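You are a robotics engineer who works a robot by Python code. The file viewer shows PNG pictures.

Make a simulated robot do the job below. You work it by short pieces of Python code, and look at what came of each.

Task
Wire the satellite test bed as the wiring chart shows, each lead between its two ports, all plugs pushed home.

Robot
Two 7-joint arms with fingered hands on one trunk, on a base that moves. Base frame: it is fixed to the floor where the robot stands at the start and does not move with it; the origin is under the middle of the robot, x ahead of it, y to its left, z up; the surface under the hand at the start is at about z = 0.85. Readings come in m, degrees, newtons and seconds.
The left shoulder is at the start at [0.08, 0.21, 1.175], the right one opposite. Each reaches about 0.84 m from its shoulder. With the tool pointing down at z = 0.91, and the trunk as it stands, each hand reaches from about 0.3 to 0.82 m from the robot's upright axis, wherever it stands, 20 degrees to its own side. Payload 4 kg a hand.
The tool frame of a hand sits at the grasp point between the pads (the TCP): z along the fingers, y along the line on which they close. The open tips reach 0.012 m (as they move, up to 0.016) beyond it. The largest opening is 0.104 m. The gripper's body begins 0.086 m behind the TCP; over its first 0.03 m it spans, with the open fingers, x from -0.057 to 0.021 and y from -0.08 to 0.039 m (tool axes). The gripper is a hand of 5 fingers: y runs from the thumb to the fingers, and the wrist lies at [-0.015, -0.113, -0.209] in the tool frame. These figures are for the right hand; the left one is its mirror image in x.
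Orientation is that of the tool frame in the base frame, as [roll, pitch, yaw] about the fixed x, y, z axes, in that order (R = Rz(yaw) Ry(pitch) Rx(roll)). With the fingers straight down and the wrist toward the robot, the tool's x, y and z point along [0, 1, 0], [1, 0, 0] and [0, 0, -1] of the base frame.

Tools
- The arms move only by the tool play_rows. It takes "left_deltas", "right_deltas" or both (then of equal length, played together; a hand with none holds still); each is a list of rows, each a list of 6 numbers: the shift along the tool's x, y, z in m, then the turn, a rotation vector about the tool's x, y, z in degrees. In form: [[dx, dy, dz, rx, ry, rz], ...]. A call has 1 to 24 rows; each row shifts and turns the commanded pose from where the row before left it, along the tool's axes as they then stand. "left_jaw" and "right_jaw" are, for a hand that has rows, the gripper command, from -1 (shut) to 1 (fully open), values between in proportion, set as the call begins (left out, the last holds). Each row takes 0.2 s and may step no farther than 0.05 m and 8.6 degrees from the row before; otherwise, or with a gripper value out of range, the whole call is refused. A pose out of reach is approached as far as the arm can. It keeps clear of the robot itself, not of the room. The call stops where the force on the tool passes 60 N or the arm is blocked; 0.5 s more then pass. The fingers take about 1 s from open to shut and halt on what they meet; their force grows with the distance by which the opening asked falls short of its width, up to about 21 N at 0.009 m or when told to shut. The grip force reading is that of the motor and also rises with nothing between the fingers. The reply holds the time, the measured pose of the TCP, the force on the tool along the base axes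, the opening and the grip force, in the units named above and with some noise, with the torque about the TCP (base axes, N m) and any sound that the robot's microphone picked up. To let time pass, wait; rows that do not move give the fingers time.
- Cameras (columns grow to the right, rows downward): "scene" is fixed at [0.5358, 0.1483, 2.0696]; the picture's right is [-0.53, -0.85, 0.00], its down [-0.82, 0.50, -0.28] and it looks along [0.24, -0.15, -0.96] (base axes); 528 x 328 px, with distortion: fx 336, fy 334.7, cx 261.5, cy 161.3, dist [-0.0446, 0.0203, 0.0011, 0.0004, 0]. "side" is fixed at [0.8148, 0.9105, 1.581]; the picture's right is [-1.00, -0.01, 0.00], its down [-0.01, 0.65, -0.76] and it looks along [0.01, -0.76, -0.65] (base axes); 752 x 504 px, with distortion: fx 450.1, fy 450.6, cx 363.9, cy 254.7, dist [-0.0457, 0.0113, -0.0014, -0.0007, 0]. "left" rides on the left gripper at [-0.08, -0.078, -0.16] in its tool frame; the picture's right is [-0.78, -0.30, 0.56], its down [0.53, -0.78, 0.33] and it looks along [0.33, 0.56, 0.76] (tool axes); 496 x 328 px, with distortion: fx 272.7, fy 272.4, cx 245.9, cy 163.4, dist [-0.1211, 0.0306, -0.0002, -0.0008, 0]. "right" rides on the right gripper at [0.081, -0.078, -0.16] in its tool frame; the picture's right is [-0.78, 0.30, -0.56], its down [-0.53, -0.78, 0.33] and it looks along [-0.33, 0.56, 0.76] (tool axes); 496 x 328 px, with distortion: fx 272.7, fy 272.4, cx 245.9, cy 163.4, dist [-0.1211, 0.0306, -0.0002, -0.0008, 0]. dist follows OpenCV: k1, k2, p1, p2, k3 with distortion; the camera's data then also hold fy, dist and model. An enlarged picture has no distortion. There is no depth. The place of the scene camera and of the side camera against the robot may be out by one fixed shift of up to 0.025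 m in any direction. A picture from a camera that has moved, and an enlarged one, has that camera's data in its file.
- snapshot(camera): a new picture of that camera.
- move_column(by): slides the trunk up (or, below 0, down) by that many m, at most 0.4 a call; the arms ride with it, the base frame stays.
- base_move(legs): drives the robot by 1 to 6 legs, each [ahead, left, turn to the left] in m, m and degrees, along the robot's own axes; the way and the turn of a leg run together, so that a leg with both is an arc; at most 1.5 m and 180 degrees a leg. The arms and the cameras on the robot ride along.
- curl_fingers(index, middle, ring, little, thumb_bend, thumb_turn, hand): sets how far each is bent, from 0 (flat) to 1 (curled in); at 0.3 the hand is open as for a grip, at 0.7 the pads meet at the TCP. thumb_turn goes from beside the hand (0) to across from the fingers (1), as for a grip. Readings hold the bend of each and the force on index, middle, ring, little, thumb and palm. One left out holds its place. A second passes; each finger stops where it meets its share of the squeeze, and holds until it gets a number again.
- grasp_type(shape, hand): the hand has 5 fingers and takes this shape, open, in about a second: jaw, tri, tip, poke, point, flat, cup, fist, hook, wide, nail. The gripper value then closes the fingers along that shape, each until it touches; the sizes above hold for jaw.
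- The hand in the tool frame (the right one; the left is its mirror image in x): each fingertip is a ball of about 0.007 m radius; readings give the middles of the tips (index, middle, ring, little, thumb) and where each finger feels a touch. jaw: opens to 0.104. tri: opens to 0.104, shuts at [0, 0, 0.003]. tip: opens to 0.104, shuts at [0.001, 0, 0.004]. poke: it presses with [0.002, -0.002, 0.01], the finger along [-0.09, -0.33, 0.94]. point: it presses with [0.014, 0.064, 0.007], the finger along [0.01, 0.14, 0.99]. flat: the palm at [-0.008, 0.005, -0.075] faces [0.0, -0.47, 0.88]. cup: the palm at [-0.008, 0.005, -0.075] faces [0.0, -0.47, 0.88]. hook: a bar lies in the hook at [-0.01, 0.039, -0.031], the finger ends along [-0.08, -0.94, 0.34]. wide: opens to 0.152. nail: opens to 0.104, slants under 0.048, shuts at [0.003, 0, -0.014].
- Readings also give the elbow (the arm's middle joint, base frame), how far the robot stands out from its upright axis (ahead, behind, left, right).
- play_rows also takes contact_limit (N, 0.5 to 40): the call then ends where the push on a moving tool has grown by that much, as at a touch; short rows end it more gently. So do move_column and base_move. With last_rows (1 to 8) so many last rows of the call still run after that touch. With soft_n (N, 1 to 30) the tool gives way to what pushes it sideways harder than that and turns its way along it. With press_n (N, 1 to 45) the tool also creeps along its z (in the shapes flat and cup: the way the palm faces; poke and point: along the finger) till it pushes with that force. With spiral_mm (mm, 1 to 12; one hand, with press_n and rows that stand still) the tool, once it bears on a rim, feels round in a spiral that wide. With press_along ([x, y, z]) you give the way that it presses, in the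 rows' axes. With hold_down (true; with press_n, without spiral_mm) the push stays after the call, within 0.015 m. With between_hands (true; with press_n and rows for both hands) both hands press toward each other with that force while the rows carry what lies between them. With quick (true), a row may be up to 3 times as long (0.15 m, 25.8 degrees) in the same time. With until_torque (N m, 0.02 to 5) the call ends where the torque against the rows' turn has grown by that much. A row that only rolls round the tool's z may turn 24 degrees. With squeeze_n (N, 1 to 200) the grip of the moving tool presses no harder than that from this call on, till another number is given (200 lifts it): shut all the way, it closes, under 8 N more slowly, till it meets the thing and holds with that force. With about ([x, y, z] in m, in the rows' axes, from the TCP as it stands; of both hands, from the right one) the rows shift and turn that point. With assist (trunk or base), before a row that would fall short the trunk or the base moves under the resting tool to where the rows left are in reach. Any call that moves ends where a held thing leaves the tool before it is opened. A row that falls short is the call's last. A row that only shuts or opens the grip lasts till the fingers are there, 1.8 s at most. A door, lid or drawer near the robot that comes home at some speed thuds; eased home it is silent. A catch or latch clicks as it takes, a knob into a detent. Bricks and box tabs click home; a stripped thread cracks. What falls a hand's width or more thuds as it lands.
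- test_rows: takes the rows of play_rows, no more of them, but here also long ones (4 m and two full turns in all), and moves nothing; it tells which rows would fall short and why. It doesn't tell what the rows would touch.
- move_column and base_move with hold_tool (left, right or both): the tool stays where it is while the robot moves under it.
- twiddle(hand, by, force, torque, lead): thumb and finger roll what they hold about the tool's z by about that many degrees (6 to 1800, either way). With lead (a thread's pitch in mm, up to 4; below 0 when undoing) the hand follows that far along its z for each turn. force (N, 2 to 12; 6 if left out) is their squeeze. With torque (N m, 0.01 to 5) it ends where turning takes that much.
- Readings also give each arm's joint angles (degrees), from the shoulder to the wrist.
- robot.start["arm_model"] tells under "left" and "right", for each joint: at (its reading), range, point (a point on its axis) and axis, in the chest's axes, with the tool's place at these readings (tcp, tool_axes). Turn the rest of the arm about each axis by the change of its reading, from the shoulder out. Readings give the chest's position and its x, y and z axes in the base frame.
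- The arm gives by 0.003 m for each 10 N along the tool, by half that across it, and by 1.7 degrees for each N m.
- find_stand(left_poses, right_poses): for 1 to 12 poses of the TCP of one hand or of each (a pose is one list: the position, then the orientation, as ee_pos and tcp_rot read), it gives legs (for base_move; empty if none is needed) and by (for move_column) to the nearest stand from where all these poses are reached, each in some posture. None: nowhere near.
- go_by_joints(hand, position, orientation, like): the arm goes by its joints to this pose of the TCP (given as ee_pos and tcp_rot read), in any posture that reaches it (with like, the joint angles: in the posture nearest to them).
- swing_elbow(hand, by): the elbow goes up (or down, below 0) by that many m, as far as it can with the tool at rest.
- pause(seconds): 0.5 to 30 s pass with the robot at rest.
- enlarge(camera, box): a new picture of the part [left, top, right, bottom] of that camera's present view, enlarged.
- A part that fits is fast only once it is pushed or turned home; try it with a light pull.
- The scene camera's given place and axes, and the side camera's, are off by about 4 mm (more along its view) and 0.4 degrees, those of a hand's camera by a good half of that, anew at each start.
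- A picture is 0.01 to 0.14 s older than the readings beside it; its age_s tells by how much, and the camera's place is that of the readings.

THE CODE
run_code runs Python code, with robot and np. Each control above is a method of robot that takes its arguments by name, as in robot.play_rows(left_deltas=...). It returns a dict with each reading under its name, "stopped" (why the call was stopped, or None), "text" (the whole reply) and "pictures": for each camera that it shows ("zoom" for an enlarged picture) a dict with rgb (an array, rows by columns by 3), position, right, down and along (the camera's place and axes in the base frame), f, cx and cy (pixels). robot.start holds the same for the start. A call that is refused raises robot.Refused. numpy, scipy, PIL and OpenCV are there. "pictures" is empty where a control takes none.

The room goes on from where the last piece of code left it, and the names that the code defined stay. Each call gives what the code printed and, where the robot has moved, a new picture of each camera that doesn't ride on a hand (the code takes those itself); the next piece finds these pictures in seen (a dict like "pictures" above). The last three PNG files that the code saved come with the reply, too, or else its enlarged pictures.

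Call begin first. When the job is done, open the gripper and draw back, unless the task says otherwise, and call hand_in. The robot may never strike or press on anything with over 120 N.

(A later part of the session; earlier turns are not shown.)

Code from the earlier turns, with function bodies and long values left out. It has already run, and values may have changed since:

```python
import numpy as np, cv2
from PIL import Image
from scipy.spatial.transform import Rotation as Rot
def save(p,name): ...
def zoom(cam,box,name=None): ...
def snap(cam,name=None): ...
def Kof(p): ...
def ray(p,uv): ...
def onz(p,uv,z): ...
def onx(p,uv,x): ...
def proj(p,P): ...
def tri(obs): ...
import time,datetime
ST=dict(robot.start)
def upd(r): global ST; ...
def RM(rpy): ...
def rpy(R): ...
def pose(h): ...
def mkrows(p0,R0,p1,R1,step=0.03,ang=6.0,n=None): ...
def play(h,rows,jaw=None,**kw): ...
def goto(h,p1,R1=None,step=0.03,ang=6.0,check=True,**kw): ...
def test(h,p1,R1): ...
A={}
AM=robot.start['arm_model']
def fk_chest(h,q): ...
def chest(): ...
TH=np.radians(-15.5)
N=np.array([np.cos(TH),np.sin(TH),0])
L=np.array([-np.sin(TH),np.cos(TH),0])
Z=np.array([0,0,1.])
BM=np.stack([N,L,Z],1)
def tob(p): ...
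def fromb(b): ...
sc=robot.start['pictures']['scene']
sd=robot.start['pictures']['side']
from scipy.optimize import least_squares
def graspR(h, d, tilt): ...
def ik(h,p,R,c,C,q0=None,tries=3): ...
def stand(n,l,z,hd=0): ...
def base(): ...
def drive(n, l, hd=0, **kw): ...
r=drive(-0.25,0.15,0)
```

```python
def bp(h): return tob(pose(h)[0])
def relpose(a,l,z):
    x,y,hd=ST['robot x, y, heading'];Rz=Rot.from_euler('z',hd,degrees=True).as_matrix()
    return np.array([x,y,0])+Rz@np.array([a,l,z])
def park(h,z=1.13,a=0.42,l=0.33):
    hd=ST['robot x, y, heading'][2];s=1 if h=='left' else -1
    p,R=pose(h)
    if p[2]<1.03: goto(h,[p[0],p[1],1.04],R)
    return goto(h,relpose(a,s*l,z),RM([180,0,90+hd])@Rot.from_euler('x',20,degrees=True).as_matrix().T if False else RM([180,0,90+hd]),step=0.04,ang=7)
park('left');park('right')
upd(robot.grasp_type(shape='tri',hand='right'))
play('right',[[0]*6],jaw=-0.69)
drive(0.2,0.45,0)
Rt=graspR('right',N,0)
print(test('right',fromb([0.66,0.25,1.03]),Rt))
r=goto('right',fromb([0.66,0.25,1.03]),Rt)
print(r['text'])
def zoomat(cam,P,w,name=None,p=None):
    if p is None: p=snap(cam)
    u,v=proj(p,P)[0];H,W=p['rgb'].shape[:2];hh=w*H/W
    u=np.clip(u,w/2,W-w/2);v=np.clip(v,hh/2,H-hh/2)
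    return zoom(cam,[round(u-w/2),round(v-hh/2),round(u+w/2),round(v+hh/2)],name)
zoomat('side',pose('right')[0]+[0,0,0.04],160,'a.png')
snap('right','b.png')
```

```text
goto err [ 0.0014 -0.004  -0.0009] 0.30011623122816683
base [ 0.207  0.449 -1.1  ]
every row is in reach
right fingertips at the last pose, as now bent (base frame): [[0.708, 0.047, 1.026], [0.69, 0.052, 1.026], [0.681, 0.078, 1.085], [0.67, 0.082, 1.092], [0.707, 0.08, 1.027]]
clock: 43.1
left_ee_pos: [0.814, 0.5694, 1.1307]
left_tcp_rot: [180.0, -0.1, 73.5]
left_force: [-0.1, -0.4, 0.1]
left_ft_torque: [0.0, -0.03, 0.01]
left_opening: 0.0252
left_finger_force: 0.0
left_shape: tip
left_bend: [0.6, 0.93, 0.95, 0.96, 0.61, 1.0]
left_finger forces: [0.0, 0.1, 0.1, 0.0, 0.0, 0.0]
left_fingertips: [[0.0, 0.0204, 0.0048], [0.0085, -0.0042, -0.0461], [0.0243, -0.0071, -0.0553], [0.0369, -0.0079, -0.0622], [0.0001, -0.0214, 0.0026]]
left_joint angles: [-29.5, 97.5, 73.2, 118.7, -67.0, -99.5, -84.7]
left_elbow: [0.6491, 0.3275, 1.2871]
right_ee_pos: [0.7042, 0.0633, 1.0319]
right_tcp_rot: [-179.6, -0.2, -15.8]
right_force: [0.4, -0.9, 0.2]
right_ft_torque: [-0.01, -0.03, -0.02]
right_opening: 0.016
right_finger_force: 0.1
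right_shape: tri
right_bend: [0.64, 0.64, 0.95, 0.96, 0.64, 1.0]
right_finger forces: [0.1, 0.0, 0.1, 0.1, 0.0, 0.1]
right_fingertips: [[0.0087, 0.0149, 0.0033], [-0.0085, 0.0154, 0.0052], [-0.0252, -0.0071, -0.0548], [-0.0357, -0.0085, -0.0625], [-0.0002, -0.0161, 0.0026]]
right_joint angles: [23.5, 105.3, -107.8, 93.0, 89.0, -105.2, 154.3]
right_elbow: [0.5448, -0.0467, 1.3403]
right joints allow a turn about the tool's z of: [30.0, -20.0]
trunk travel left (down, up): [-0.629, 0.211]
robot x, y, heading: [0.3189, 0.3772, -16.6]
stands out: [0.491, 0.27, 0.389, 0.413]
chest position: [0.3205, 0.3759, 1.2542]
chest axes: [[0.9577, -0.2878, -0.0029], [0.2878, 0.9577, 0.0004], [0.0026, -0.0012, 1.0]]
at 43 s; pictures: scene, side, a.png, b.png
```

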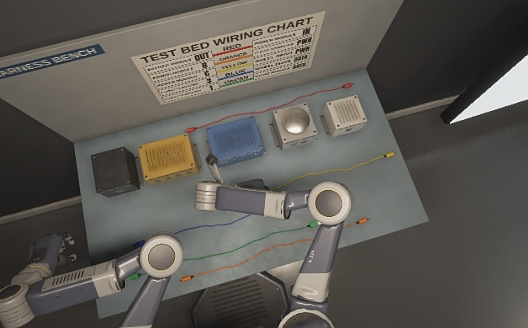

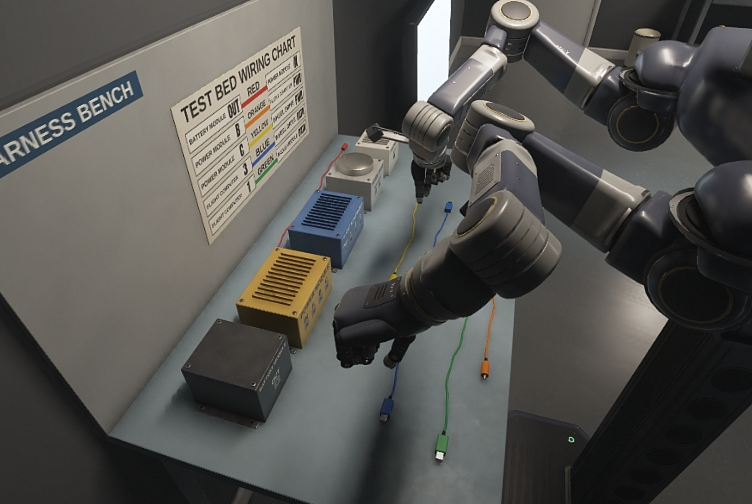

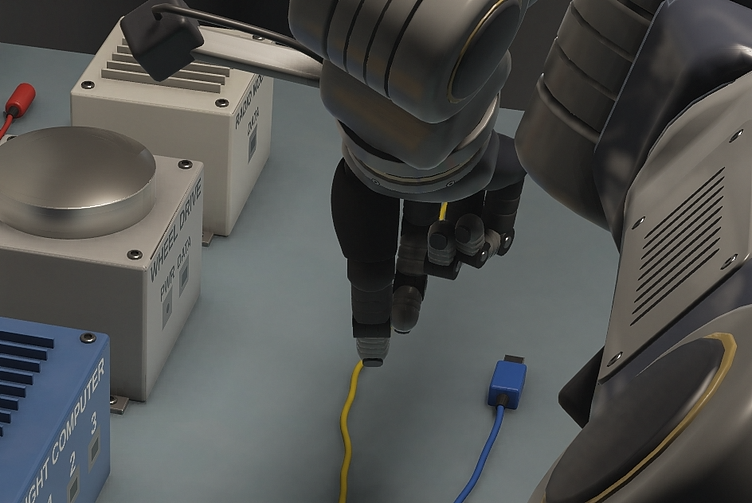

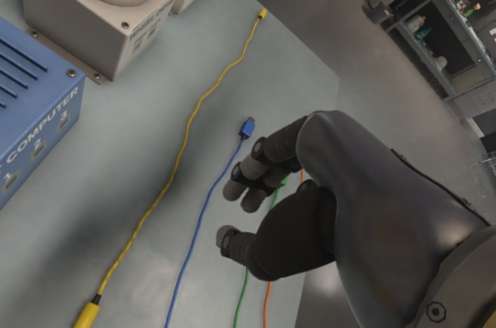

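```python
def onN(p,uv,n):
    o,v=ray(p,uv);return o+v*(n-o@N)/(v@N)
PORT={}
for nm,p,uv in [('OUT',A['L2z2'],(249,258)),('IN',A['L2z'],(150.5,277.5)),('A',A['L2z'],(206.5,247.5)),('B',A['L2z'],(267,216.5)),('C',A['L2z'],(331.5,183.5)),('FP',A['L1z2'],(152,277)),('F1',A['L1z2'],(199,255)),('F2',A['L1z2'],(248,233)),('F3',A['L1z2'],(301,209)),('WP',A['L1z3'],(293,145)),('WD',A['L1z3'],(392,100)),('RD',A['R1z'],(290,287))]:
    PORT[nm]=onN(p,uv,0.82);print(nm,tob(PORT[nm]),tob(onz(p,uv,0.89)))
CAMT={}
for h in ['left','right']:
    pp=robot.start['pictures'][h];p=np.array(robot.start[h+'_ee_pos']);R=RM(robot.start[h+'_tcp_rot'])
    CAMT[h]=(R.T@(pp['position']-p),R.T@np.stack([pp['right'],pp['down'],pp['along']],1))
    print(h,CAMT[h])
def lookpose(h,cpos,tgt,Rnom,uv=None):
    if uv is None: uv=(330,110) if h=='left' else (166,110)
    ct,cR=CAMT[h]
    v=cR@np.array([(uv[0]-245.9)/272.7,(uv[1]-163.4)/272.4,1]);v/=np.linalg.norm(v)
    a=Rnom@v;b=(tgt-cpos)/np.linalg.norm(tgt-cpos)
    ax=np.cross(a,b);R=Rot.from_rotvec(ax/np.linalg.norm(ax)*np.arccos(np.clip(a@b,-1,1))).as_matrix()@Rnom
    return cpos-R@ct,R
def clear(h,p,R):
    s=1 if h=='right' else -1
    pts=[([0,0,0],.015),([0,.04,0],.015),([0,-.04,0],.015),([-.045*s,.03,-.05],.02),([0,-.03,-.06],.03),([-.02*s,-.02,-.11],.055),([-.01*s,-.07,-.16],.05),([-.015*s,-.113,-.209],.065),([.081*s,-.078,-.16],.03)]
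    m=9
    for q,r in pts:
        b=tob(p+R@np.array(q));d=min(b[2]-0.85,1.07-b[0])
        dn=max(0.815-b[0],b[0]-0.96,0);dz=max(b[2]-0.965,0)
        m=min(m,min(d,np.hypot(dn,dz))-r)
    return m
def Rdown(yaw=0): return RM([180,0,90+np.degrees(TH)+yaw])
goto('right',fromb([0.62,0.12,1.08]),Rdown(0))
p,R=lookpose('left',fromb([0.56,0.55,1.17]),PORT['B'],Rdown(-30))
print(tob(p),rpy(R),clear('left',p,R),test('left',p,R))
goto('left',p,R)
snap('left','a.png');snap('right','b.png')
```

```text
OUT [0.82   0.6933 0.8935] [0.8237 0.6961 0.89  ]
IN [0.82   0.5575 0.8919] [0.822  0.5583 0.89  ]
A [0.82   0.5198 0.892 ] [0.8221 0.5205 0.89  ]
B [0.82   0.4823 0.8911] [0.8212 0.4825 0.89  ]
C [0.82   0.4448 0.8902] [0.8203 0.4449 0.89  ]
FP [0.82   0.3128 0.8894] [0.8195 0.3126 0.89  ]
F1 [0.82   0.2742 0.89  ] [0.82   0.2742 0.89  ]
F2 [0.82   0.2369 0.8896] [0.8197 0.2369 0.89  ]
F3 [0.82   0.1991 0.8895] [0.8196 0.1991 0.89  ]
WP [0.82   0.0493 0.8862] [0.8169 0.0506 0.89  ]
WD [0.82   0.011  0.8862] [0.817  0.0127 0.89  ]
RD [ 0.82   -0.1641  0.882 ] [ 0.8119 -0.1622  0.89  ]
left (array([-0.0811, -0.0784, -0.1597]), array([[-0.7766,  0.5347,  0.3332],
       [-0.295 , -0.7759,  0.5576],
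       [ 0.5567,  0.3346,  0.7603]]))
right (array([ 0.0813, -0.0781, -0.1605]), array([[-0.7752, -0.5355, -0.3352],
       [ 0.2944, -0.7757,  0.5584],
       [-0.559 ,  0.3342,  0.7589]]))
[0.6913 0.6058 1.0364] [172.1533  -8.6358  51.71  ] 0.10139283379992432 every row is in reach
left fingertips at the last pose, as now bent (base frame): [[0.843, 0.386, 1.036], [0.82, 0.407, 1.084], [0.826, 0.421, 1.094], [0.831, 0.431, 1.102], [0.812, 0.412, 1.031]]
at 49 s; pictures: scene, side, a.png, b.png
```

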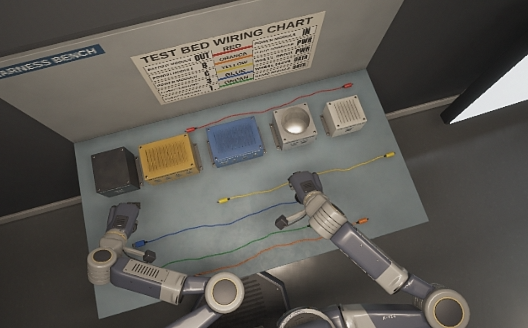

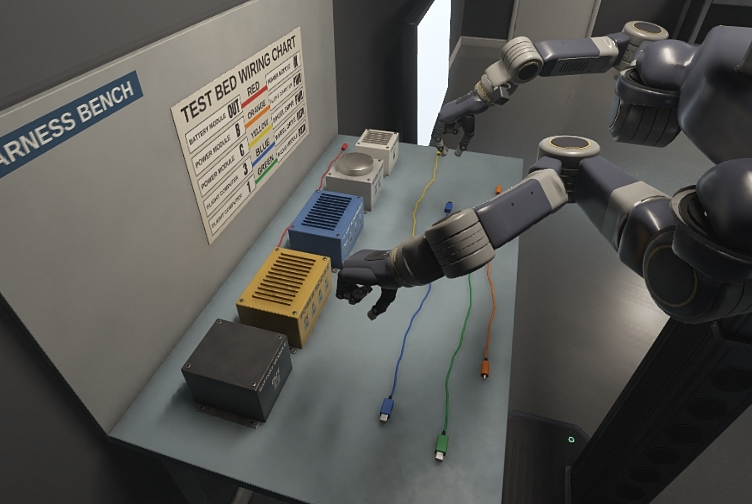

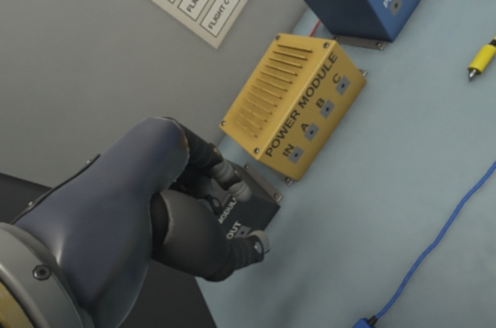

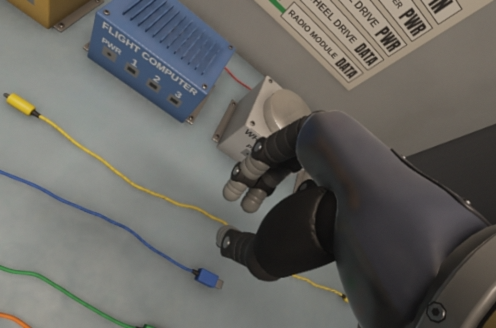

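```python
def rectify(p,C,ax,ay,w,h,res):
    nx,ny=int(w/res),int(h/res)
    gx,gy=np.meshgrid((np.arange(nx)-(nx-1)/2)*res,(np.arange(ny)-(ny-1)/2)*res)
    P=C+gx[...,None]*ax+gy[...,None]*ay
    uv=proj(p,P.reshape(-1,3)).reshape(ny,nx,2).astype(np.float32)
    im=cv2.remap(p['rgb'],uv[...,0],uv[...,1],cv2.INTER_LINEAR)
    return im,(lambda x,y: C+(x-(nx-1)/2)*res*ax+(y-(ny-1)/2)*res*ay)
HANDMASK=np.zeros((328,496),np.uint8)
cv2.fillPoly(HANDMASK,[np.array([(0,200),(80,150),(140,105),(190,112),(235,150),(265,190),(280,235),(272,270),(220,292),(165,280),(140,328),(0,328)])],1)
def visible(h,p,P,m=12):
    c=(P-p['position'])@p['along']
    if c<0.03: return False
    d=(P-p['position']);
    if c/np.linalg.norm(d)<0.6: return False
    u,v=proj(p,P)[0];H,W=p['rgb'].shape[:2]
    if not(m<u<W-m and m<v<H-m): return False
    if h in('left','right'):
        if h=='right': u=495-u
        return not HANDMASK[int(v),int(u)]
    return True
def findport(z,P,nm):
    im,f=rectify(z,P,-L,-Z,0.036,0.028,0.0002)
    g=cv2.GaussianBlur(im.astype(np.float32).mean(2),(0,0),1.0)
    rect=nm in('F1','F2','F3','WD','RD')
    ny,nx=g.shape;yy,xx=np.mgrid[:ny,:nx]
    # template: dark hole within a lighter surround
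    if rect:
        t=np.ones((61,91),np.float32);t[30-16:30+17,45-32:45+33]=0
    else:
        t=np.ones((61,61),np.float32);cv2.circle(t,(30,30),13,0,-1)
    m=cv2.matchTemplate(g,t,cv2.TM_CCOEFF_NORMED);_,sc,_,loc=cv2.minMaxLoc(m)
    cx,cy=loc[0]+t.shape[1]//2,loc[1]+t.shape[0]//2
    win=(abs(xx-cx)<=t.shape[1]//2)&(abs(yy-cy)<=t.shape[0]//2)
    dark=np.median(g[cy-5:cy+6,cx-5:cx+6]);lite=np.percentile(g[win],80)
    n,lab=cv2.connectedComponents(((g<(dark+lite)/2)&win).astype(np.uint8))
    k=lab[cy,cx]
    if k==0: return None,im,0
    mk=lab==k;x,y=xx[mk].mean(),yy[mk].mean()
    im=im.copy();cv2.drawMarker(im,(int(round(x)),int(round(y))),(255,0,0),0,8,1)
    cv2.putText(im,'%s %.2f'%(nm,sc),(2,ny-4),0,0.4,(255,255,0),1)
    return f(x,y),im,sc
OBS=[]
def montage(ims,name,cols=6):
    h=max(i.shape[0] for i in ims);w=max(i.shape[1] for i in ims);rows=(len(ims)+cols-1)//cols
    M=np.zeros((rows*h,min(cols,len(ims))*w,3),np.uint8)
    for k,i in enumerate(ims): M[k//cols*h:k//cols*h+i.shape[0],k%cols*w:k%cols*w+i.shape[1]]=i
    Image.fromarray(M).save(name)
def observe(h,names=None,tag=None):
    p=snap(h);ims=[]
    for nm in names or PORT:
        P=PORT[nm]
        if not visible(h,p,P): continue
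        z=zoomat(h,P,83,p=p)
        Q,im,sc=findport(z,P,nm);ims.append(im)
        if Q is not None and sc>0.6:
            OBS.append(dict(h=h,nm=nm,cam={k:v for k,v in z.items() if k!='rgb'},uv=proj(z,Q)[0],sc=sc,tag=tag))
            print(h,nm,tob(Q),round(sc,2))
    return ims
ims=observe('left',tag=0)+observe('right',tag=1)
montage(ims,'a.png')
zoomat('right',PORT['F2'],83,'b.png')
```

```text
left IN [0.82   0.558  0.8958] 0.87
left A [0.82   0.5209 0.8956] 0.87
left B [0.82   0.4836 0.8951] 0.87
left C [0.82   0.4462 0.8948] 0.87
right FP [0.82   0.3163 0.8888] 0.83
right F1 [0.82   0.2779 0.8883] 0.78
right F2 [0.82   0.2395 0.888 ] 0.78
right F3 [0.82   0.2009 0.8874] 0.78
right WP [0.82   0.0496 0.8853] 0.64
at 49 s; pictures: a.png, b.png
```

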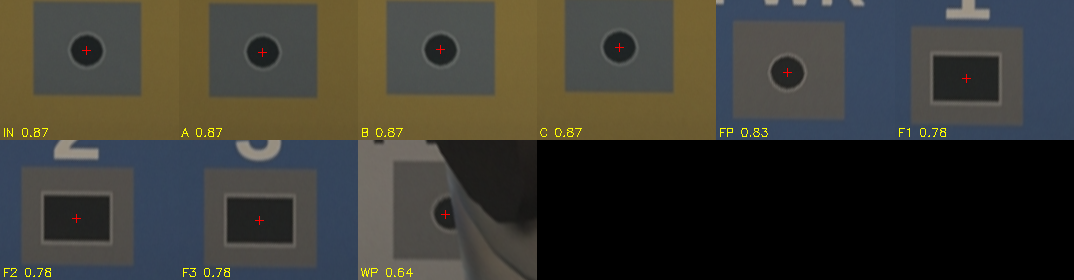

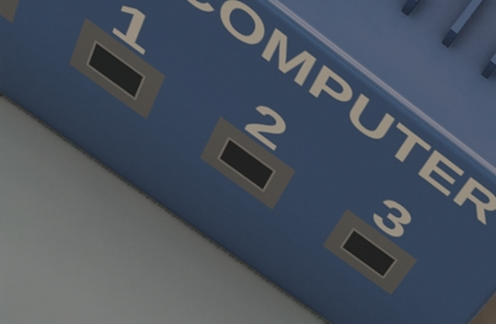

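```python
OBS=[o for o in OBS if o['sc']>0.72]
def safe_goto(h,p,R,minc=0.03,**kw):
    p0,R0=pose(h);rv=Rot.from_matrix(R0.T@R).as_rotvec()
    c=min(clear(h,p0+(p-p0)*s,R0@Rot.from_rotvec(rv*s).as_matrix()) for s in np.linspace(0.15,1,10))
    t=test(h,p,R)
    if c<minc or not t.startswith('every row'):
        print('skip',h,round(c,3),t[:300]);return False
    goto(h,p,R,**kw);return True
tag=2;ims=[]
for h,cp,tg,yaw in [('left',[0.60,0.60,1.15],'OUT',10),('left',[0.52,0.45,1.10],'B',0),('left',[0.66,0.42,1.16],'C',20),('left',[0.58,0.40,1.12],'FP',-20),('left',[0.6,0.6,1.10],'B',-50)]:
    p,R=lookpose(h,fromb(cp),PORT[tg],Rdown(yaw))
    if safe_goto(h,p,R):
        upd(robot.pause(seconds=0.5));ims+=observe(h,tag=tag);tag+=1
montage(ims,'a.png')
park('left')
```

```text
goto err [-0.0004 -0.0038  0.0004] 0.22448335317285892
left OUT [0.82   0.6952 0.8939] 0.87
left IN [0.82   0.5598 0.8927] 0.85
left IN [0.82   0.5585 0.8926] 0.86
left A [0.82   0.521  0.8926] 0.85
left B [0.82   0.4835 0.8922] 0.85
left C [0.82   0.4459 0.892 ] 0.85
left FP [0.82   0.3158 0.8913] 0.83
left IN [0.82   0.5568 0.8932] 0.87
left A [0.82   0.5198 0.8926] 0.87
left B [0.82   0.4826 0.892 ] 0.86
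left C [0.82   0.4451 0.8914] 0.86
left FP [0.82   0.315  0.8895] 0.84
left FP [0.82   0.3136 0.8907] 0.84
left F1 [0.82   0.2758 0.8903] 0.79
left F2 [0.82   0.2379 0.89  ] 0.79
left F3 [0.82   0.1999 0.8896] 0.79
skip left 0.026 every row is in reach
left fingertips at the last pose, as now bent (base frame): [[0.906, 0.375, 0.986], [0.884, 0.403, 1.031], [0.893, 0.415, 1.041], [0.9, 0.423, 1.05], [0.884, 0.408, 0.978]]
at 62 s; pictures: scene, side, a.png
```

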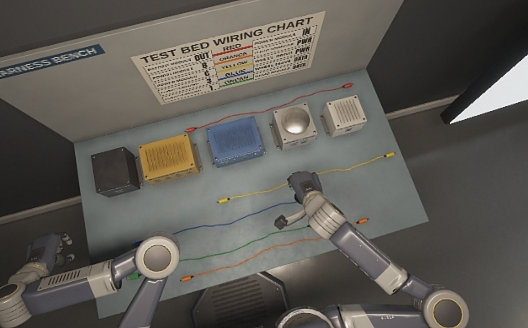

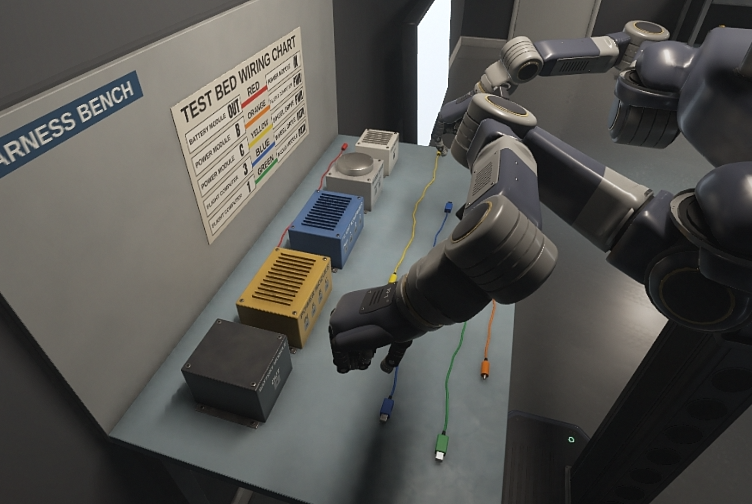

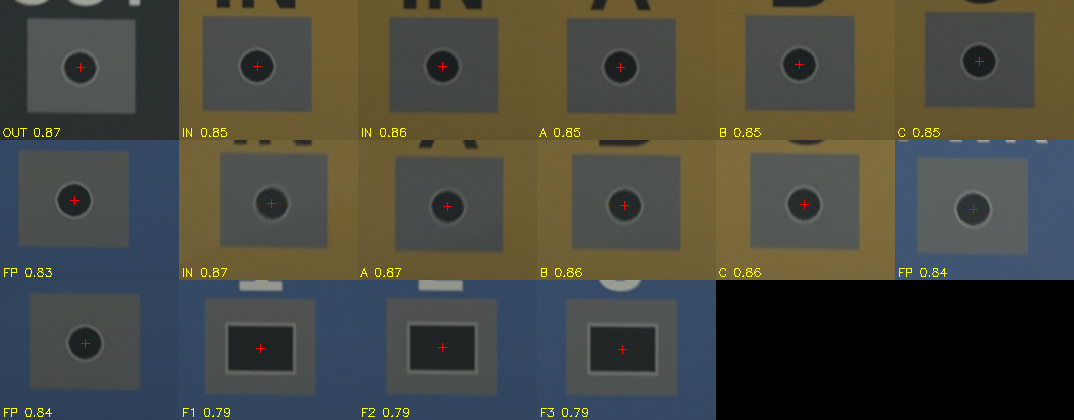

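```python
ims=[]
for h,cp,tg,yaw in [('right',[0.60,0.30,1.15],'F1',-10),('right',[0.54,0.32,1.10],'FP',20),('right',[0.64,0.20,1.12],'F1',45),('right',[0.56,0.12,1.12],'WP',0),('right',[0.66,0.10,1.16],'WD',-25),('right',[0.60,-0.05,1.13],'RD',0),('right',[0.60,-0.12,1.12],'WD',35)]:
    p,R=lookpose(h,fromb(cp),PORT[tg],Rdown(yaw))
    if safe_goto(h,p,R):
        upd(robot.pause(seconds=0.5));ims+=observe(h,tag=tag);tag+=1
montage(ims,'a.png')
```

```text
goto err [ 0.0011  0.0013 -0.0032] 0.41527624818997355
right C [0.82   0.4468 0.8912] 0.82
right FP [0.82   0.3152 0.8901] 0.81
right F1 [0.82   0.2767 0.8896] 0.77
right F2 [0.82   0.2383 0.8896] 0.77
right F3 [0.82   0.1995 0.8891] 0.77
goto err [-0.0019 -0.0003  0.0024] 0.2658712954488055
right C [0.82   0.4475 0.886 ] 0.8
right FP [0.82   0.3139 0.8851] 0.8
right F1 [0.82   0.2749 0.8849] 0.75
right F2 [0.82   0.2358 0.8847] 0.75
right F3 [0.82   0.1966 0.8846] 0.75
skip right 0.006 every row is in reach
right fingertips at the last pose, as now bent (base frame): [[0.801, -0.04, 0.978], [0.808, -0.057, 0.981], [0.786, -0.07, 1.041], [0.788, -0.079, 1.05], [0.776, -0.059, 0.979]]
goto err [-0.0001 -0.0039 -0.0002] 0.3808594382959117
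right F3 [0.82   0.2042 0.8876] 0.75
right WP [0.82   0.052  0.8864] 0.8
right WD [0.82   0.0129 0.8861] 0.75
right WP [0.82   0.0521 0.8864] 0.8
right WD [0.82   0.0129 0.8858] 0.76
goto err [-0.002   0.0013  0.0027] 0.25256585768354795
right RD [ 0.82   -0.1638  0.8835] 0.75
right WP [0.82   0.0555 0.8822] 0.79
right WD [0.82   0.0163 0.8818] 0.74
at 76 s; pictures: scene, side, a.png
```

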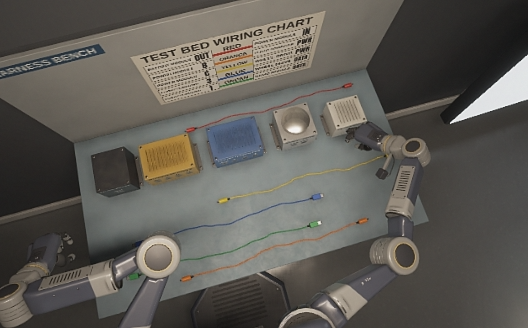

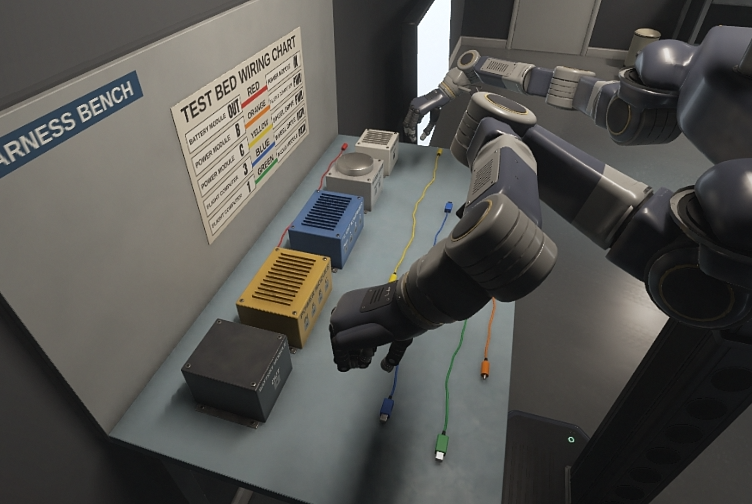

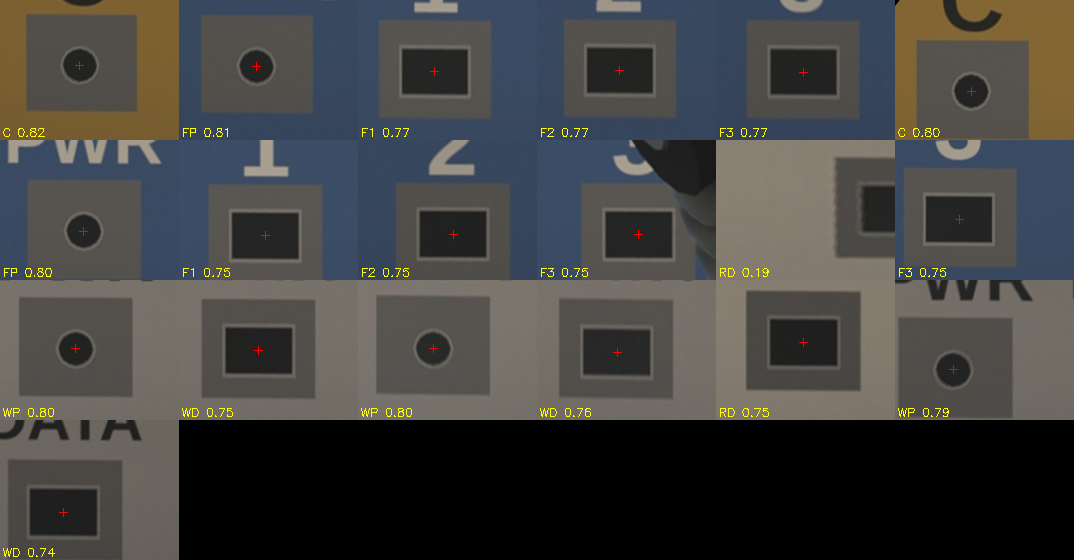

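```python
for i in range(3):
    p=snap('right');print(p['position'],p['along'])
for i in range(3):
    r=upd(robot.pause(seconds=0.5));print(r['right_ee_pos'],r['right_tcp_rot'],r['robot x, y, heading'])
NAMES=list(PORT)
def corr(cam,x):
    C=np.stack([cam['right'],cam['down'],cam['along']],1)
    C2=C@Rot.from_rotvec(x[3:6]).as_matrix()
    c=dict(cam);c['position']=cam['position']+C@x[:3];c['right'],c['down'],c['along']=C2.T
    return c
def ports_from(x):
    return {nm:fromb([x[0]+x[1]*x[3+i],x[3+i],x[2]]) for i,nm in enumerate(NAMES)}
def bundle(OBS):
    def res(x,prior=True):
        P=ports_from(x);out=[]
        for o in OBS:
            c=corr(o['cam'],x[15:21] if o['h']=='left' else x[21:27])
            out+=list((proj(c,P[o['nm']])[0]-o['uv'])/c['f']*np.linalg.norm(P[o['nm']]-c['position'])*1000)
        if prior: out+=list(x[15:27]/np.tile([.003,.003,.004,.005,.005,.005],2))
        return np.array(out)
    x0=np.r_[0.82,0,0.89,[tob(PORT[n])[1] for n in NAMES],np.zeros(12)]
    s=least_squares(res,x0)
    rr=res(s.x,False).reshape(-1,2)
    for t in sorted(set(o['tag'] for o in OBS)):
        k=[i for i,o in enumerate(OBS) if o['tag']==t];print(t,OBS[k[0]]['h'],len(k),rr[k].mean(0).round(2),rr[k].std(0).round(2))
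    return s.x
X=bundle(OBS);print(X[:3],np.degrees(X[1]),X[3:15],X[15:21],X[21:])
```

```text
[ 0.549  -0.2773  1.1176] [ 0.7723 -0.1308 -0.6216]
[ 0.549  -0.2773  1.1176] [ 0.7723 -0.1308 -0.6216]
[ 0.549  -0.2773  1.1176] [ 0.7723 -0.1308 -0.6216]
[0.6781, -0.3272, 0.981] [168.5, 2.2, 107.7] [0.3189, 0.3771, -16.6]
[0.678, -0.3272, 0.981] [168.5, 2.2, 107.7] [0.3189, 0.3771, -16.6]
[0.678, -0.3272, 0.981] [168.5, 2.2, 107.7] [0.3189, 0.3771, -16.6]
0 left 4 [0.17 0.1 ] [0.15 0.21]
1 right 4 [-0.02  0.23] [0.18 0.16]
2 left 2 [-0.29 -0.14] [0.11 0.2 ]
3 left 5 [0.9  0.15] [0.33 0.2 ]
4 left 5 [0.07 0.  ] [0.24 0.13]
5 left 4 [-1.18 -0.27] [0.3  0.22]
6 right 5 [-0.39  0.63] [0.38 0.37]
7 right 5 [ 0.4  -1.13] [0.33 0.17]
8 right 3 [0.26 0.92] [0.38 0.21]
9 right 2 [ 0.1  -0.42] [0.05 0.  ]
10 right 1 [-0.31  0.42] [0. 0.]
11 right 2 [-0.23 -0.39] [0.06 0.12]
[0.8173 0.0097 0.8883] 0.5542538713471973 [ 0.6927  0.555   0.5173  0.4793  0.4406  0.3098  0.2715  0.2335  0.1959
  0.0471  0.0091 -0.1667] [ 0.0022 -0.0004 -0.0018  0.001   0.0047  0.0002] [ 0.0017  0.0006  0.0072 -0.0015  0.0018 -0.0007]
at 77 s; pictures: scene, side
```

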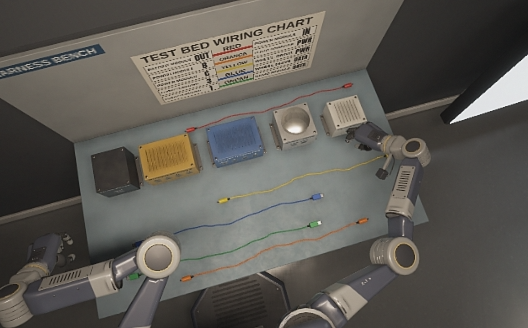

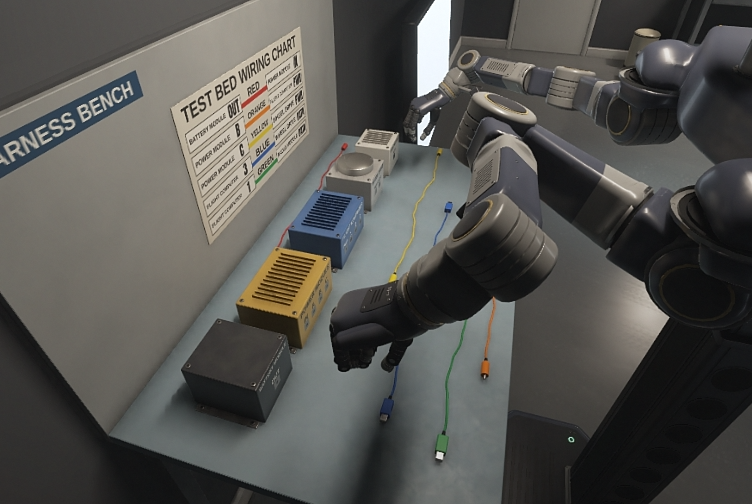

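```python
def bundle2(OBS):
    tags=sorted(set(o['tag'] for o in OBS));nt=len(tags)
    def res(x):
        P=ports_from(x);out=[]
        for o in OBS:
            k=tags.index(o['tag'])
            c=corr(o['cam'],(x[15:21] if o['h']=='left' else x[21:27])+x[27+6*k:33+6*k])
            out+=list((proj(c,P[o['nm']])[0]-o['uv'])/c['f']*np.linalg.norm(P[o['nm']]-c['position'])*1000/0.12)
        out+=list(x[15:27]/np.tile([.002,.002,.003,.004,.004,.004],2))
        out+=list(x[27:]/np.tile([.0008]*3+[.002]*3,nt))
        out+=[(x[3+i]-x[4+i]-0.038)/0.0001 for i in (1,2,3,5,6,7,9)]
        return np.array(out)
    s=least_squares(res,np.r_[X,np.zeros(6*nt)],x_scale=0.001)
    print(s.cost,len(s.fun));print(s.x[27:].reshape(-1,6)*1000)
    return s.x[:27]
X2=bundle2(OBS);print(X2[:3],np.degrees(X2[1]),X2[3:15],X2[15:21],X2[21:])
PORT=ports_from(X2);CC={'left':X2[15:21],'right':X2[21:27]}
TH=TH-np.arctan(X2[1])
N=np.array([np.cos(TH),np.sin(TH),0]);L=np.array([-np.sin(TH),np.cos(TH),0]);BM=np.stack([N,L,Z],1)
print(np.degrees(TH),{k:tob(v) for k,v in PORT.items()})
def zoom(cam,box,name=None):
    p=robot.enlarge(camera=cam,box=[int(b) for b in box])['pictures']['zoom']
    if name: save(p,name)
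    return corr(p,CC[cam]) if cam in CC else p
def snap(cam,name=None):
    p=robot.snapshot(camera=cam)['pictures'][cam]
    if name: save(p,name)
    return corr(p,CC[cam]) if cam in CC else p
# fast ik
def skew(a): return np.array([[0,-a[2],a[1]],[a[2],0,-a[0]],[-a[1],a[0],0]])
KM={}
for h in AM:
    ax=np.array(AM[h]['axis']);ax/=np.linalg.norm(ax,axis=1)[:,None]
    KM[h]=dict(ax=ax,pt=np.array(AM[h]['point']),K=[skew(a) for a in ax],K2=[skew(a)@skew(a) for a in ax],at=np.radians(AM[h]['at']),rg=np.radians(AM[h]['range']),tcp=np.array(AM[h]['tcp']),R=np.array(AM[h]['tool_axes']).T)
def fkj(h,q):
    m=KM[h];R=np.eye(3);t=np.zeros(3);P=np.zeros((7,3));Aa=np.zeros((7,3))
    for i in range(7):
        P[i]=R@m['pt'][i]+t;Aa[i]=R@m['ax'][i];d=q[i]-m['at'][i]
        Ri=np.eye(3)+np.sin(d)*m['K'][i]+(1-np.cos(d))*m['K2'][i]
        R=R@Ri;t=P[i]-R@m['pt'][i]
    p=R@m['tcp']+t
    return p,R@m['R'],np.vstack([np.cross(Aa,p-P).T,Aa.T]),P
def ik2(h,p,R,c,C,q0=None,it=40):
    m=KM[h];rg=m['rg'];mid=rg.mean(1);half=(rg[:,1]-rg[:,0])/2
    pc=C.T@(p-c);Rc=C.T@R;q=np.radians([20,60,-60,80,20,-80,60] if h=='right' else [20,60,60,80,-20,-80,-60]) if q0 is None else np.radians(q0)
    W=np.array([1,1,1,.3,.3,.3])
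    for k in range(it):
        a,b,J,P=fkj(h,q);E=Rc@b.T
        w=np.array([E[2,1]-E[1,2],E[0,2]-E[2,0],E[1,0]-E[0,1]])/2;s=np.linalg.norm(w)
        if s>1e-9: w*=np.arctan2(s,(np.trace(E)-1)/2)/s
        e=np.r_[pc-a,w]*W;J=J*W[:,None]
        Ji=J.T@np.linalg.inv(J@J.T+2e-4*np.eye(6))
        dq=Ji@e+(np.eye(7)-Ji@J)@(-0.4*((q-mid)/half)**5)*(k<it-5)
        q=np.clip(q+dq*min(1,0.4/(abs(dq).max()+1e-9)),rg[:,0],rg[:,1])
    return np.degrees(q),np.linalg.norm(e),np.degrees(np.min(np.minimum(q-rg[:,0],rg[:,1]-q))),C@P[3]+c,C@P[5]+c
def baseok(n,l): return all(np.hypot(max(0.47-n,0),l-x)>=0.365 for x in(-0.30,0.80))
def plan_stand(req,ns=(0.1,0.18,0.26),ls=np.arange(-0.3,0.91,0.1),hds=(-45,-22,0,22,45),zs=(1.25,),top=6):
    out=[]
    for n in ns:
      for l in ls:
        if not baseok(n,l): continue
        for hd in hds:
          for zc in zs:
            c,C=stand(n,l,zc,hd);m=99;qs=[];q=None;hl=None
            for h,p,R in req:
                sh=c+C@np.array([.077,.21*(1 if h=='left' else -1),0]);wr=p+R@np.array([0,-.113,-.209])
                if np.linalg.norm(sh-wr)>0.62: m=-1;break
                q,e,mm,el,wr=ik2(h,p,R,c,C,q if h==hl else None,it=25);hl=h
                m=min(m,mm if e<0.003 and el[2]>1.0 else -1);qs.append(np.round(q))
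                if m<0: break
            if m>0: out.append((round(m),n,round(l,2),hd,zc,qs))
    out.sort(key=lambda o:-o[0])
    for o in out[:top]: print(o)
    return out
t=time.time()
o=plan_stand([('left',fromb([0.685,-0.285,0.86]),graspR('left',-L,12)),('left',PORT['WP']-0.02*N,graspR('left',N,12))])
o=plan_stand([('right',fromb([0.696,0.355,0.86]),graspR('right',L,12)),('right',PORT['C']-0.02*N,graspR('right',N,12))])
print(time.time()-t)
```

```text
11.352705207756065 175
[[ 0.3525  0.2655 -0.28   -0.5252  0.9835  0.2848]
 [-0.1288  0.1189  0.0698 -0.2739 -0.0956 -0.648 ]
 [-0.1919 -0.1102  0.1     0.3891 -0.5983  0.1809]
 [ 0.3851  0.0534  0.0593  0.2419  1.0486  0.5621]
 [ 0.0943 -0.156  -0.0897  0.1082 -0.3442 -0.1732]
 [-0.3547 -0.0403  0.0585 -0.0085 -0.7556 -0.7485]
 [-0.0189  0.6368 -0.8105 -0.9252 -1.2299  0.406 ]
 [ 0.1547 -1.0025  0.7034  1.709   0.6346  1.016 ]
 [ 0.0723  0.3709  0.4081 -0.9055  0.4676 -0.2979]
 [-0.0141  0.1122  0.2071 -0.1459  0.0955 -0.2787]
 [-0.127   0.1731 -0.0014 -0.3468 -0.2554 -0.1519]
 [ 0.3115 -0.3468 -0.1446  0.9128  0.3952  0.1534]]
[0.817  0.0094 0.8891] 0.5376611059876908 [ 0.6943  0.5564  0.5185  0.4805  0.4425  0.3114  0.2734  0.2355  0.1974
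  0.0484  0.0104 -0.165 ] [ 0.0018  0.0001 -0.0021  0.0008  0.0013  0.0004] [0.0016 0.0004 0.0061 0.0001 0.     0.0008]
-16.037645324919424 {'OUT': array([0.817 , 0.702 , 0.8891]), 'IN': array([0.817 , 0.5641, 0.8891]), 'A': array([0.817 , 0.5262, 0.8891]), 'B': array([0.817 , 0.4882, 0.8891]), 'C': array([0.817 , 0.4502, 0.8891]), 'FP': array([0.817 , 0.3191, 0.8891]), 'F1': array([0.817 , 0.2811, 0.8891]), 'F2': array([0.817 , 0.2431, 0.8891]), 'F3': array([0.817 , 0.2051, 0.8891]), 'WP': array([0.817 , 0.0561, 0.8891]), 'WD': array([0.817 , 0.0181, 0.8891]), 'RD': array([ 0.817 , -0.1573,  0.8891])}
(47, 0.1, np.float64(-0.2), -22, 1.25, [array([-54.,  39.,  72.,  84., -29., -58.,   7.]), array([ -7.,  59.,  67.,  55., -86., -68.,  82.])])
(46, 0.1, np.float64(-0.1), -45, 1.25, [array([-47.,  37.,  79.,  90., -34., -58.,  14.]), array([  2.,  55.,  74.,  71., -84., -69.,  78.])])
(40, 0.1, np.float64(-0.1), -22, 1.25, [array([-55.,  47.,  66.,  68., -44., -53.,  23.]), array([-16.,  60.,  65.,  49., -89., -75.,  94.])])
(40, 0.1, np.float64(0.0), -45, 1.25, [array([-43.,  47.,  72.,  73., -50., -53.,  29.]), array([ -7.,  57.,  73.,  64., -90., -75.,  92.])])
(40, 0.18, np.float64(0.0), -45, 1.25, [array([-62.,  41.,  77.,  84., -51., -57.,  37.]), array([-24.,  53.,  83.,  84., -87., -75.,  86.])])
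(34, 0.18, np.float64(0.0), -22, 1.25, [array([-65.,  50.,  62.,  60., -59., -54.,  47.]), array([-38.,  58.,  73.,  62., -92., -81., 100.])])
(25, 0.1, np.float64(0.8), 22, 1.25, [array([ 82.,  43., -30.,  56.,  51., -71., -36.]), array([ 37.,  46., -16.,  53., -25., -85.,  90.])])
(19, 0.1, np.float64(0.9), 22, 1.25, [array([ 82.,  62., -37.,  21.,  70., -65., -54.]), array([ 53.,  54., -31.,  43., -11., -76.,  87.])])
(17, 0.1, np.float64(0.8), 0, 1.25, [array([ 56.,  54., -56.,  46.,  68., -56., -24.]), array([  9.,  67., -42.,  19.,  -0., -76., 105.])])
(14, 0.1, np.float64(0.7), 0, 1.25, [array([ 56.,  47., -62.,  64.,  55., -55.,  -4.]), array([ -2.,  68., -38.,  16.,  -4., -81., 113.])])
(3, 0.18, np.float64(0.5), 22, 1.25, [array([  96.,   60., -116.,  108.,   28.,  -47.,   61.]), array([   5.,   42.,  -24.,   61.,  -22., -112.,  120.])])
(3, 0.26, np.float64(0.5), 0, 1.25, [array([  78.,   38., -108.,  110.,   19.,  -60.,   46.]), array([ -28.,   44.,  -12.,   56.,  -29., -112.,  122.])])
2.2369210720062256
at 77 s; pictures: none, as the robot has not moved
```

```python
for uv in [(450,123),(440,110)]: print('panel',tob(onz(sc,uv,0.0)),tob(onz(sc,uv,0.8)))
print(tob(onz(sd,(418,160),0.0)),tob(onz(sd,(450,95),0.0)))
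park('right',l=0.28)
upd(robot.grasp_type(shape='tri',hand='left'))
play('left',[[0]*6],jaw=-0.3)
park('left',l=0.25)
drive(0.05,0.45,0)
drive(0.08,-0.05,0)
snap('right','a.png')
```

```text
panel [ 0.9787 -1.17    0.    ] [ 0.7836 -0.6054  0.8   ]
panel [ 1.0854 -1.1444  0.    ] [ 0.8491 -0.5897  0.8   ]
[ 0.9914 -1.7827  0.    ] [ 0.9516 -3.0915 -0.    ]
goto err [-0.0007  0.0018 -0.0029] 0.31622772989363157
goto err [-0.0001 -0.0032  0.0015] 0.20000000000000004
goto err [-0.0001  0.0033  0.    ] 0.37430548402300057
base [ 0.049  0.452 -0.562]
base [ 0.082 -0.02   0.138]
at 91 s; pictures: scene, side, a.png
```

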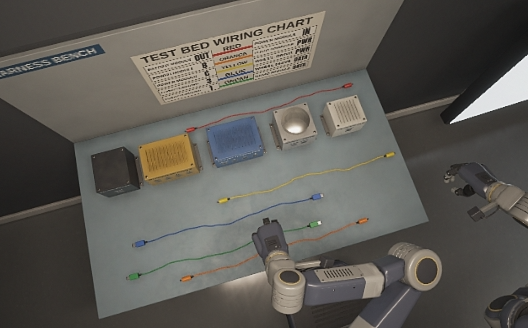

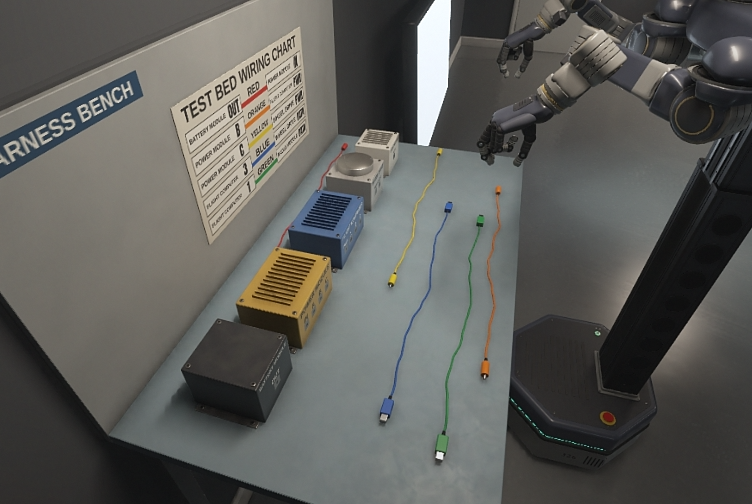

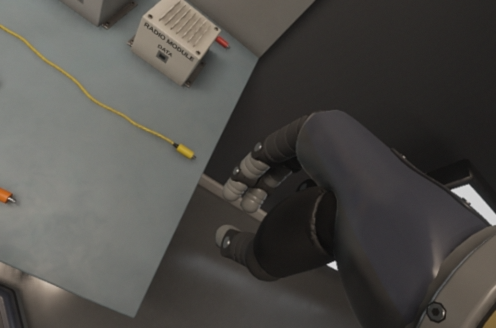

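```python
drive(0.1,-0.15,-30)
Rg=graspR('left',-L,12)
ok=safe_goto('left',fromb([0.685,-0.27,0.95]),Rg)
print(ST['left_joint angles'])
upd(robot.pause(seconds=0.5))
P0=fromb([0.685,-0.285,0.857])
zl=zoomat('left',P0,100,'a.png')
snap('left','b.png')
```

```text
base [  0.103  -0.151 -30.562]
[-53.6, 76.2, 100.6, 95.8, -50.7, -49.1, -20.8]
at 96 s; pictures: scene, side, a.png, b.png
```

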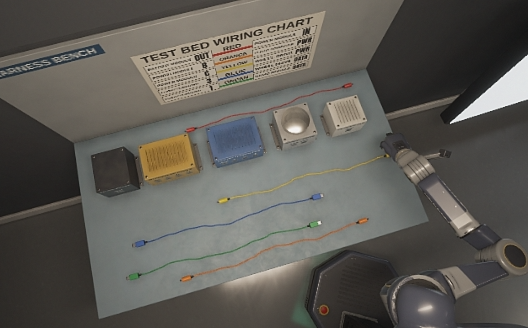

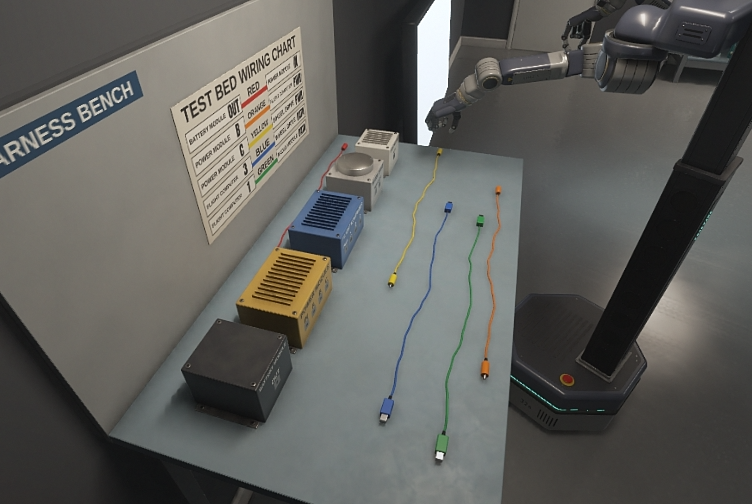

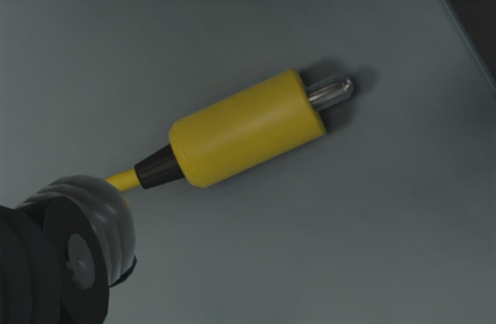

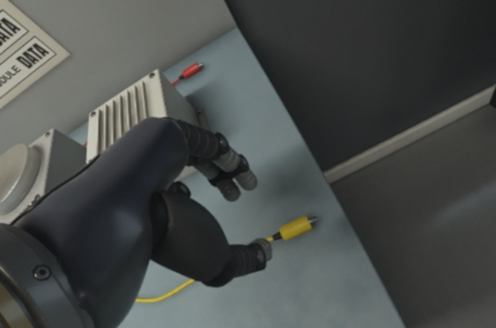

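```python
ZT=0.849
HUE={'yellow':(20,34),'orange':(7,19),'red':(-8,6),'green':(45,80),'blue':(102,125)}
def cmask(p,col,smin=None):
    hsv=cv2.cvtColor(cv2.GaussianBlur(p['rgb'],(0,0),0.7),cv2.COLOR_RGB2HSV).astype(int)
    a,b=HUE[col];hh=(hsv[...,0]-a)%180
    if smin is None: smin={'green':85,'blue':105}.get(col,120)
    return ((hh<=b-a)&(hsv[...,1]>smin)&(hsv[...,2]>22)).astype(np.uint8)
DIM={'round':[0.008,0.030,0.001],'flat':[0.018,0.032,0.014]}
def kind(col): return 'flat' if col in('blue','green') else 'round'
def model(k,dim=None):
    d=DIM[k] if dim is None else dim
    if k=='round':
        a=np.linspace(0,2*np.pi,32,endpoint=False);r,l,c=d
        return np.vstack([np.c_[np.full(32,x),rr*np.cos(a),rr*np.sin(a)] for x,rr in[(l/2,r),(-l/2+c,r),(-l/2,r-c)]])
    w,l,t=d;c=0.001
    return np.array([[sx*(l/2-c*(i!=0)),sy*(w/2-c*(i!=1)),sz*(t/2-c*(i!=2))] for sx in(-1,1) for sy in(-1,1) for sz in(-1,1) for i in range(3)])
def plugR(yaw,pitch=0,roll=0): return BM@Rot.from_euler('ZYX',[yaw,-pitch,roll],degrees=True).as_matrix()
def hull(p,c,R,k,dim=None):
    uv=proj(p,c+model(k,dim)@R.T).astype(np.float32)
    return cv2.convexHull(uv)[:,0].astype(float)
def sdist(H,pts):
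    E=np.roll(H,-1,0)-H;n=np.c_[E[:,1],-E[:,0]];n/=np.linalg.norm(n,axis=1)[:,None]+1e-12
    if ((H.mean(0)-H)*n).sum(1).mean()>0: n=-n
    return (pts@n.T-(H*n).sum(1)).max(1)
def body_contour(p,col,c0,smin=None):
    m=cmask(p,col,smin);s=p['f']/np.linalg.norm(c0-p['position'])
    m=cv2.morphologyEx(m,cv2.MORPH_CLOSE,np.ones((3,3),np.uint8))
    k=int(0.0055*s)|1
    core=cv2.morphologyEx(m,cv2.MORPH_OPEN,cv2.getStructuringElement(cv2.MORPH_ELLIPSE,(k,k)))
    n,lab,st,ce=cv2.connectedComponentsWithStats(core)
    u=proj(p,c0)[0]
    i=1+np.argmin([np.linalg.norm(ce[j]-u)-0.5*np.sqrt(st[j,4]) for j in range(1,n)])
    mm=m&cv2.dilate((lab==i).astype(np.uint8),np.ones((k//2|1,k//2|1),np.uint8))
    cs=max(cv2.findContours(mm,cv2.RETR_EXTERNAL,cv2.CHAIN_APPROX_NONE)[0],key=len)[:,0].astype(float)
    return cs,ce[i],s
def draw(p,c,R,k,name=None,dim=None):
    im=p['rgb'].copy();H=hull(p,c,R,k,dim)
    cv2.polylines(im,[np.round(H*16).astype(np.int32)],True,(255,0,255),1,cv2.LINE_AA,4)
    l=(DIM[k] if dim is None else dim)[1]
    a=np.round(proj(p,[c+R[:,0]*l/2,c+R[:,0]*(l/2+PIN[k])])*16).astype(int)
    cv2.line(im,tuple(map(int,a[0])),tuple(map(int,a[1])),(0,255,255),1,cv2.LINE_AA,4)
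    if name: Image.fromarray(im).save(name)
    return im
PIN={'round':0.010,'flat':0.012}
def fit_table(ps,col,c0,yaw0,free=False,name=None,freez=False):
    k=kind(col);data=[body_contour(p,col,c0) for p in ps]
    hz=lambda d: d[0] if k=='round' else d[2]/2
    b0=tob(onz(ps[0],data[0][1],ZT+hz(DIM[k])))
    def unpack(x):
        d=x[3:6]/1000 if free else DIM[k]
        return fromb([x[0]/1000,x[1]/1000,ZT+hz(d)+(x[-1]/1000 if freez else 0)]),plugR(x[2]),d
    def res(x):
        c,R,d=unpack(x)
        return np.concatenate([(sdist(hull(p,c,R,k,d),cs)+0.5)/s*1000 for p,(cs,_,s) in zip(ps,data)])
    best=None
    for dy in(-25,0,25):
        x0=np.r_[b0[0]*1000,b0[1]*1000,yaw0+dy,np.array(DIM[k])*1000 if free else [],[0] if freez else []]
        s=least_squares(res,x0,loss='soft_l1',f_scale=0.25,jac=lambda x:np.stack([(res(x+e*0.03)-res(x-e*0.03))/0.06 for e in np.eye(len(x))],1))
        if best is None or s.cost<best.cost: best=s
    c,R,d=unpack(best.x)
    print(col,'fit',best.x.round(1),'rms',np.sqrt(np.mean(best.fun**2)).round(2))
    if name: montage([draw(p,c,R,k,dim=d) for p in ps],name,2)
    return c,best.x[2]
c,yaw=fit_table([zl],'yellow',P0,-90,free=True,name='a.png')
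print((onz(zl,(352,86),c[2])-c)@plugR(yaw))
goto('left',fromb([0.66,-0.22,0.93]),Rg)
upd(robot.pause(seconds=0.5))
zl2=zoomat('left',c,100)
c,yaw=fit_table([zl2],'yellow',P0,-90,free=True)
c2,yaw2=fit_table([zl,zl2],'yellow',P0,-90,free=True,name='a.png',freez=True)
```

```text
yellow fit [ 690.3 -287.   -90.2    7.3   30.1    2.3] rms 0.11
[ 0.0245 -0.001   0.    ]
goto err [-0.0026 -0.0004 -0.0016] 0.12837818251307298
yellow fit [ 689.8 -287.2  -90.3    7.3   30.4    2. ] rms 0.09
yellow fit [ 690.8 -287.1  -90.2    7.3   30.4    2.    -2.1] rms 0.22
at 98 s; pictures: scene, side, a.png
```

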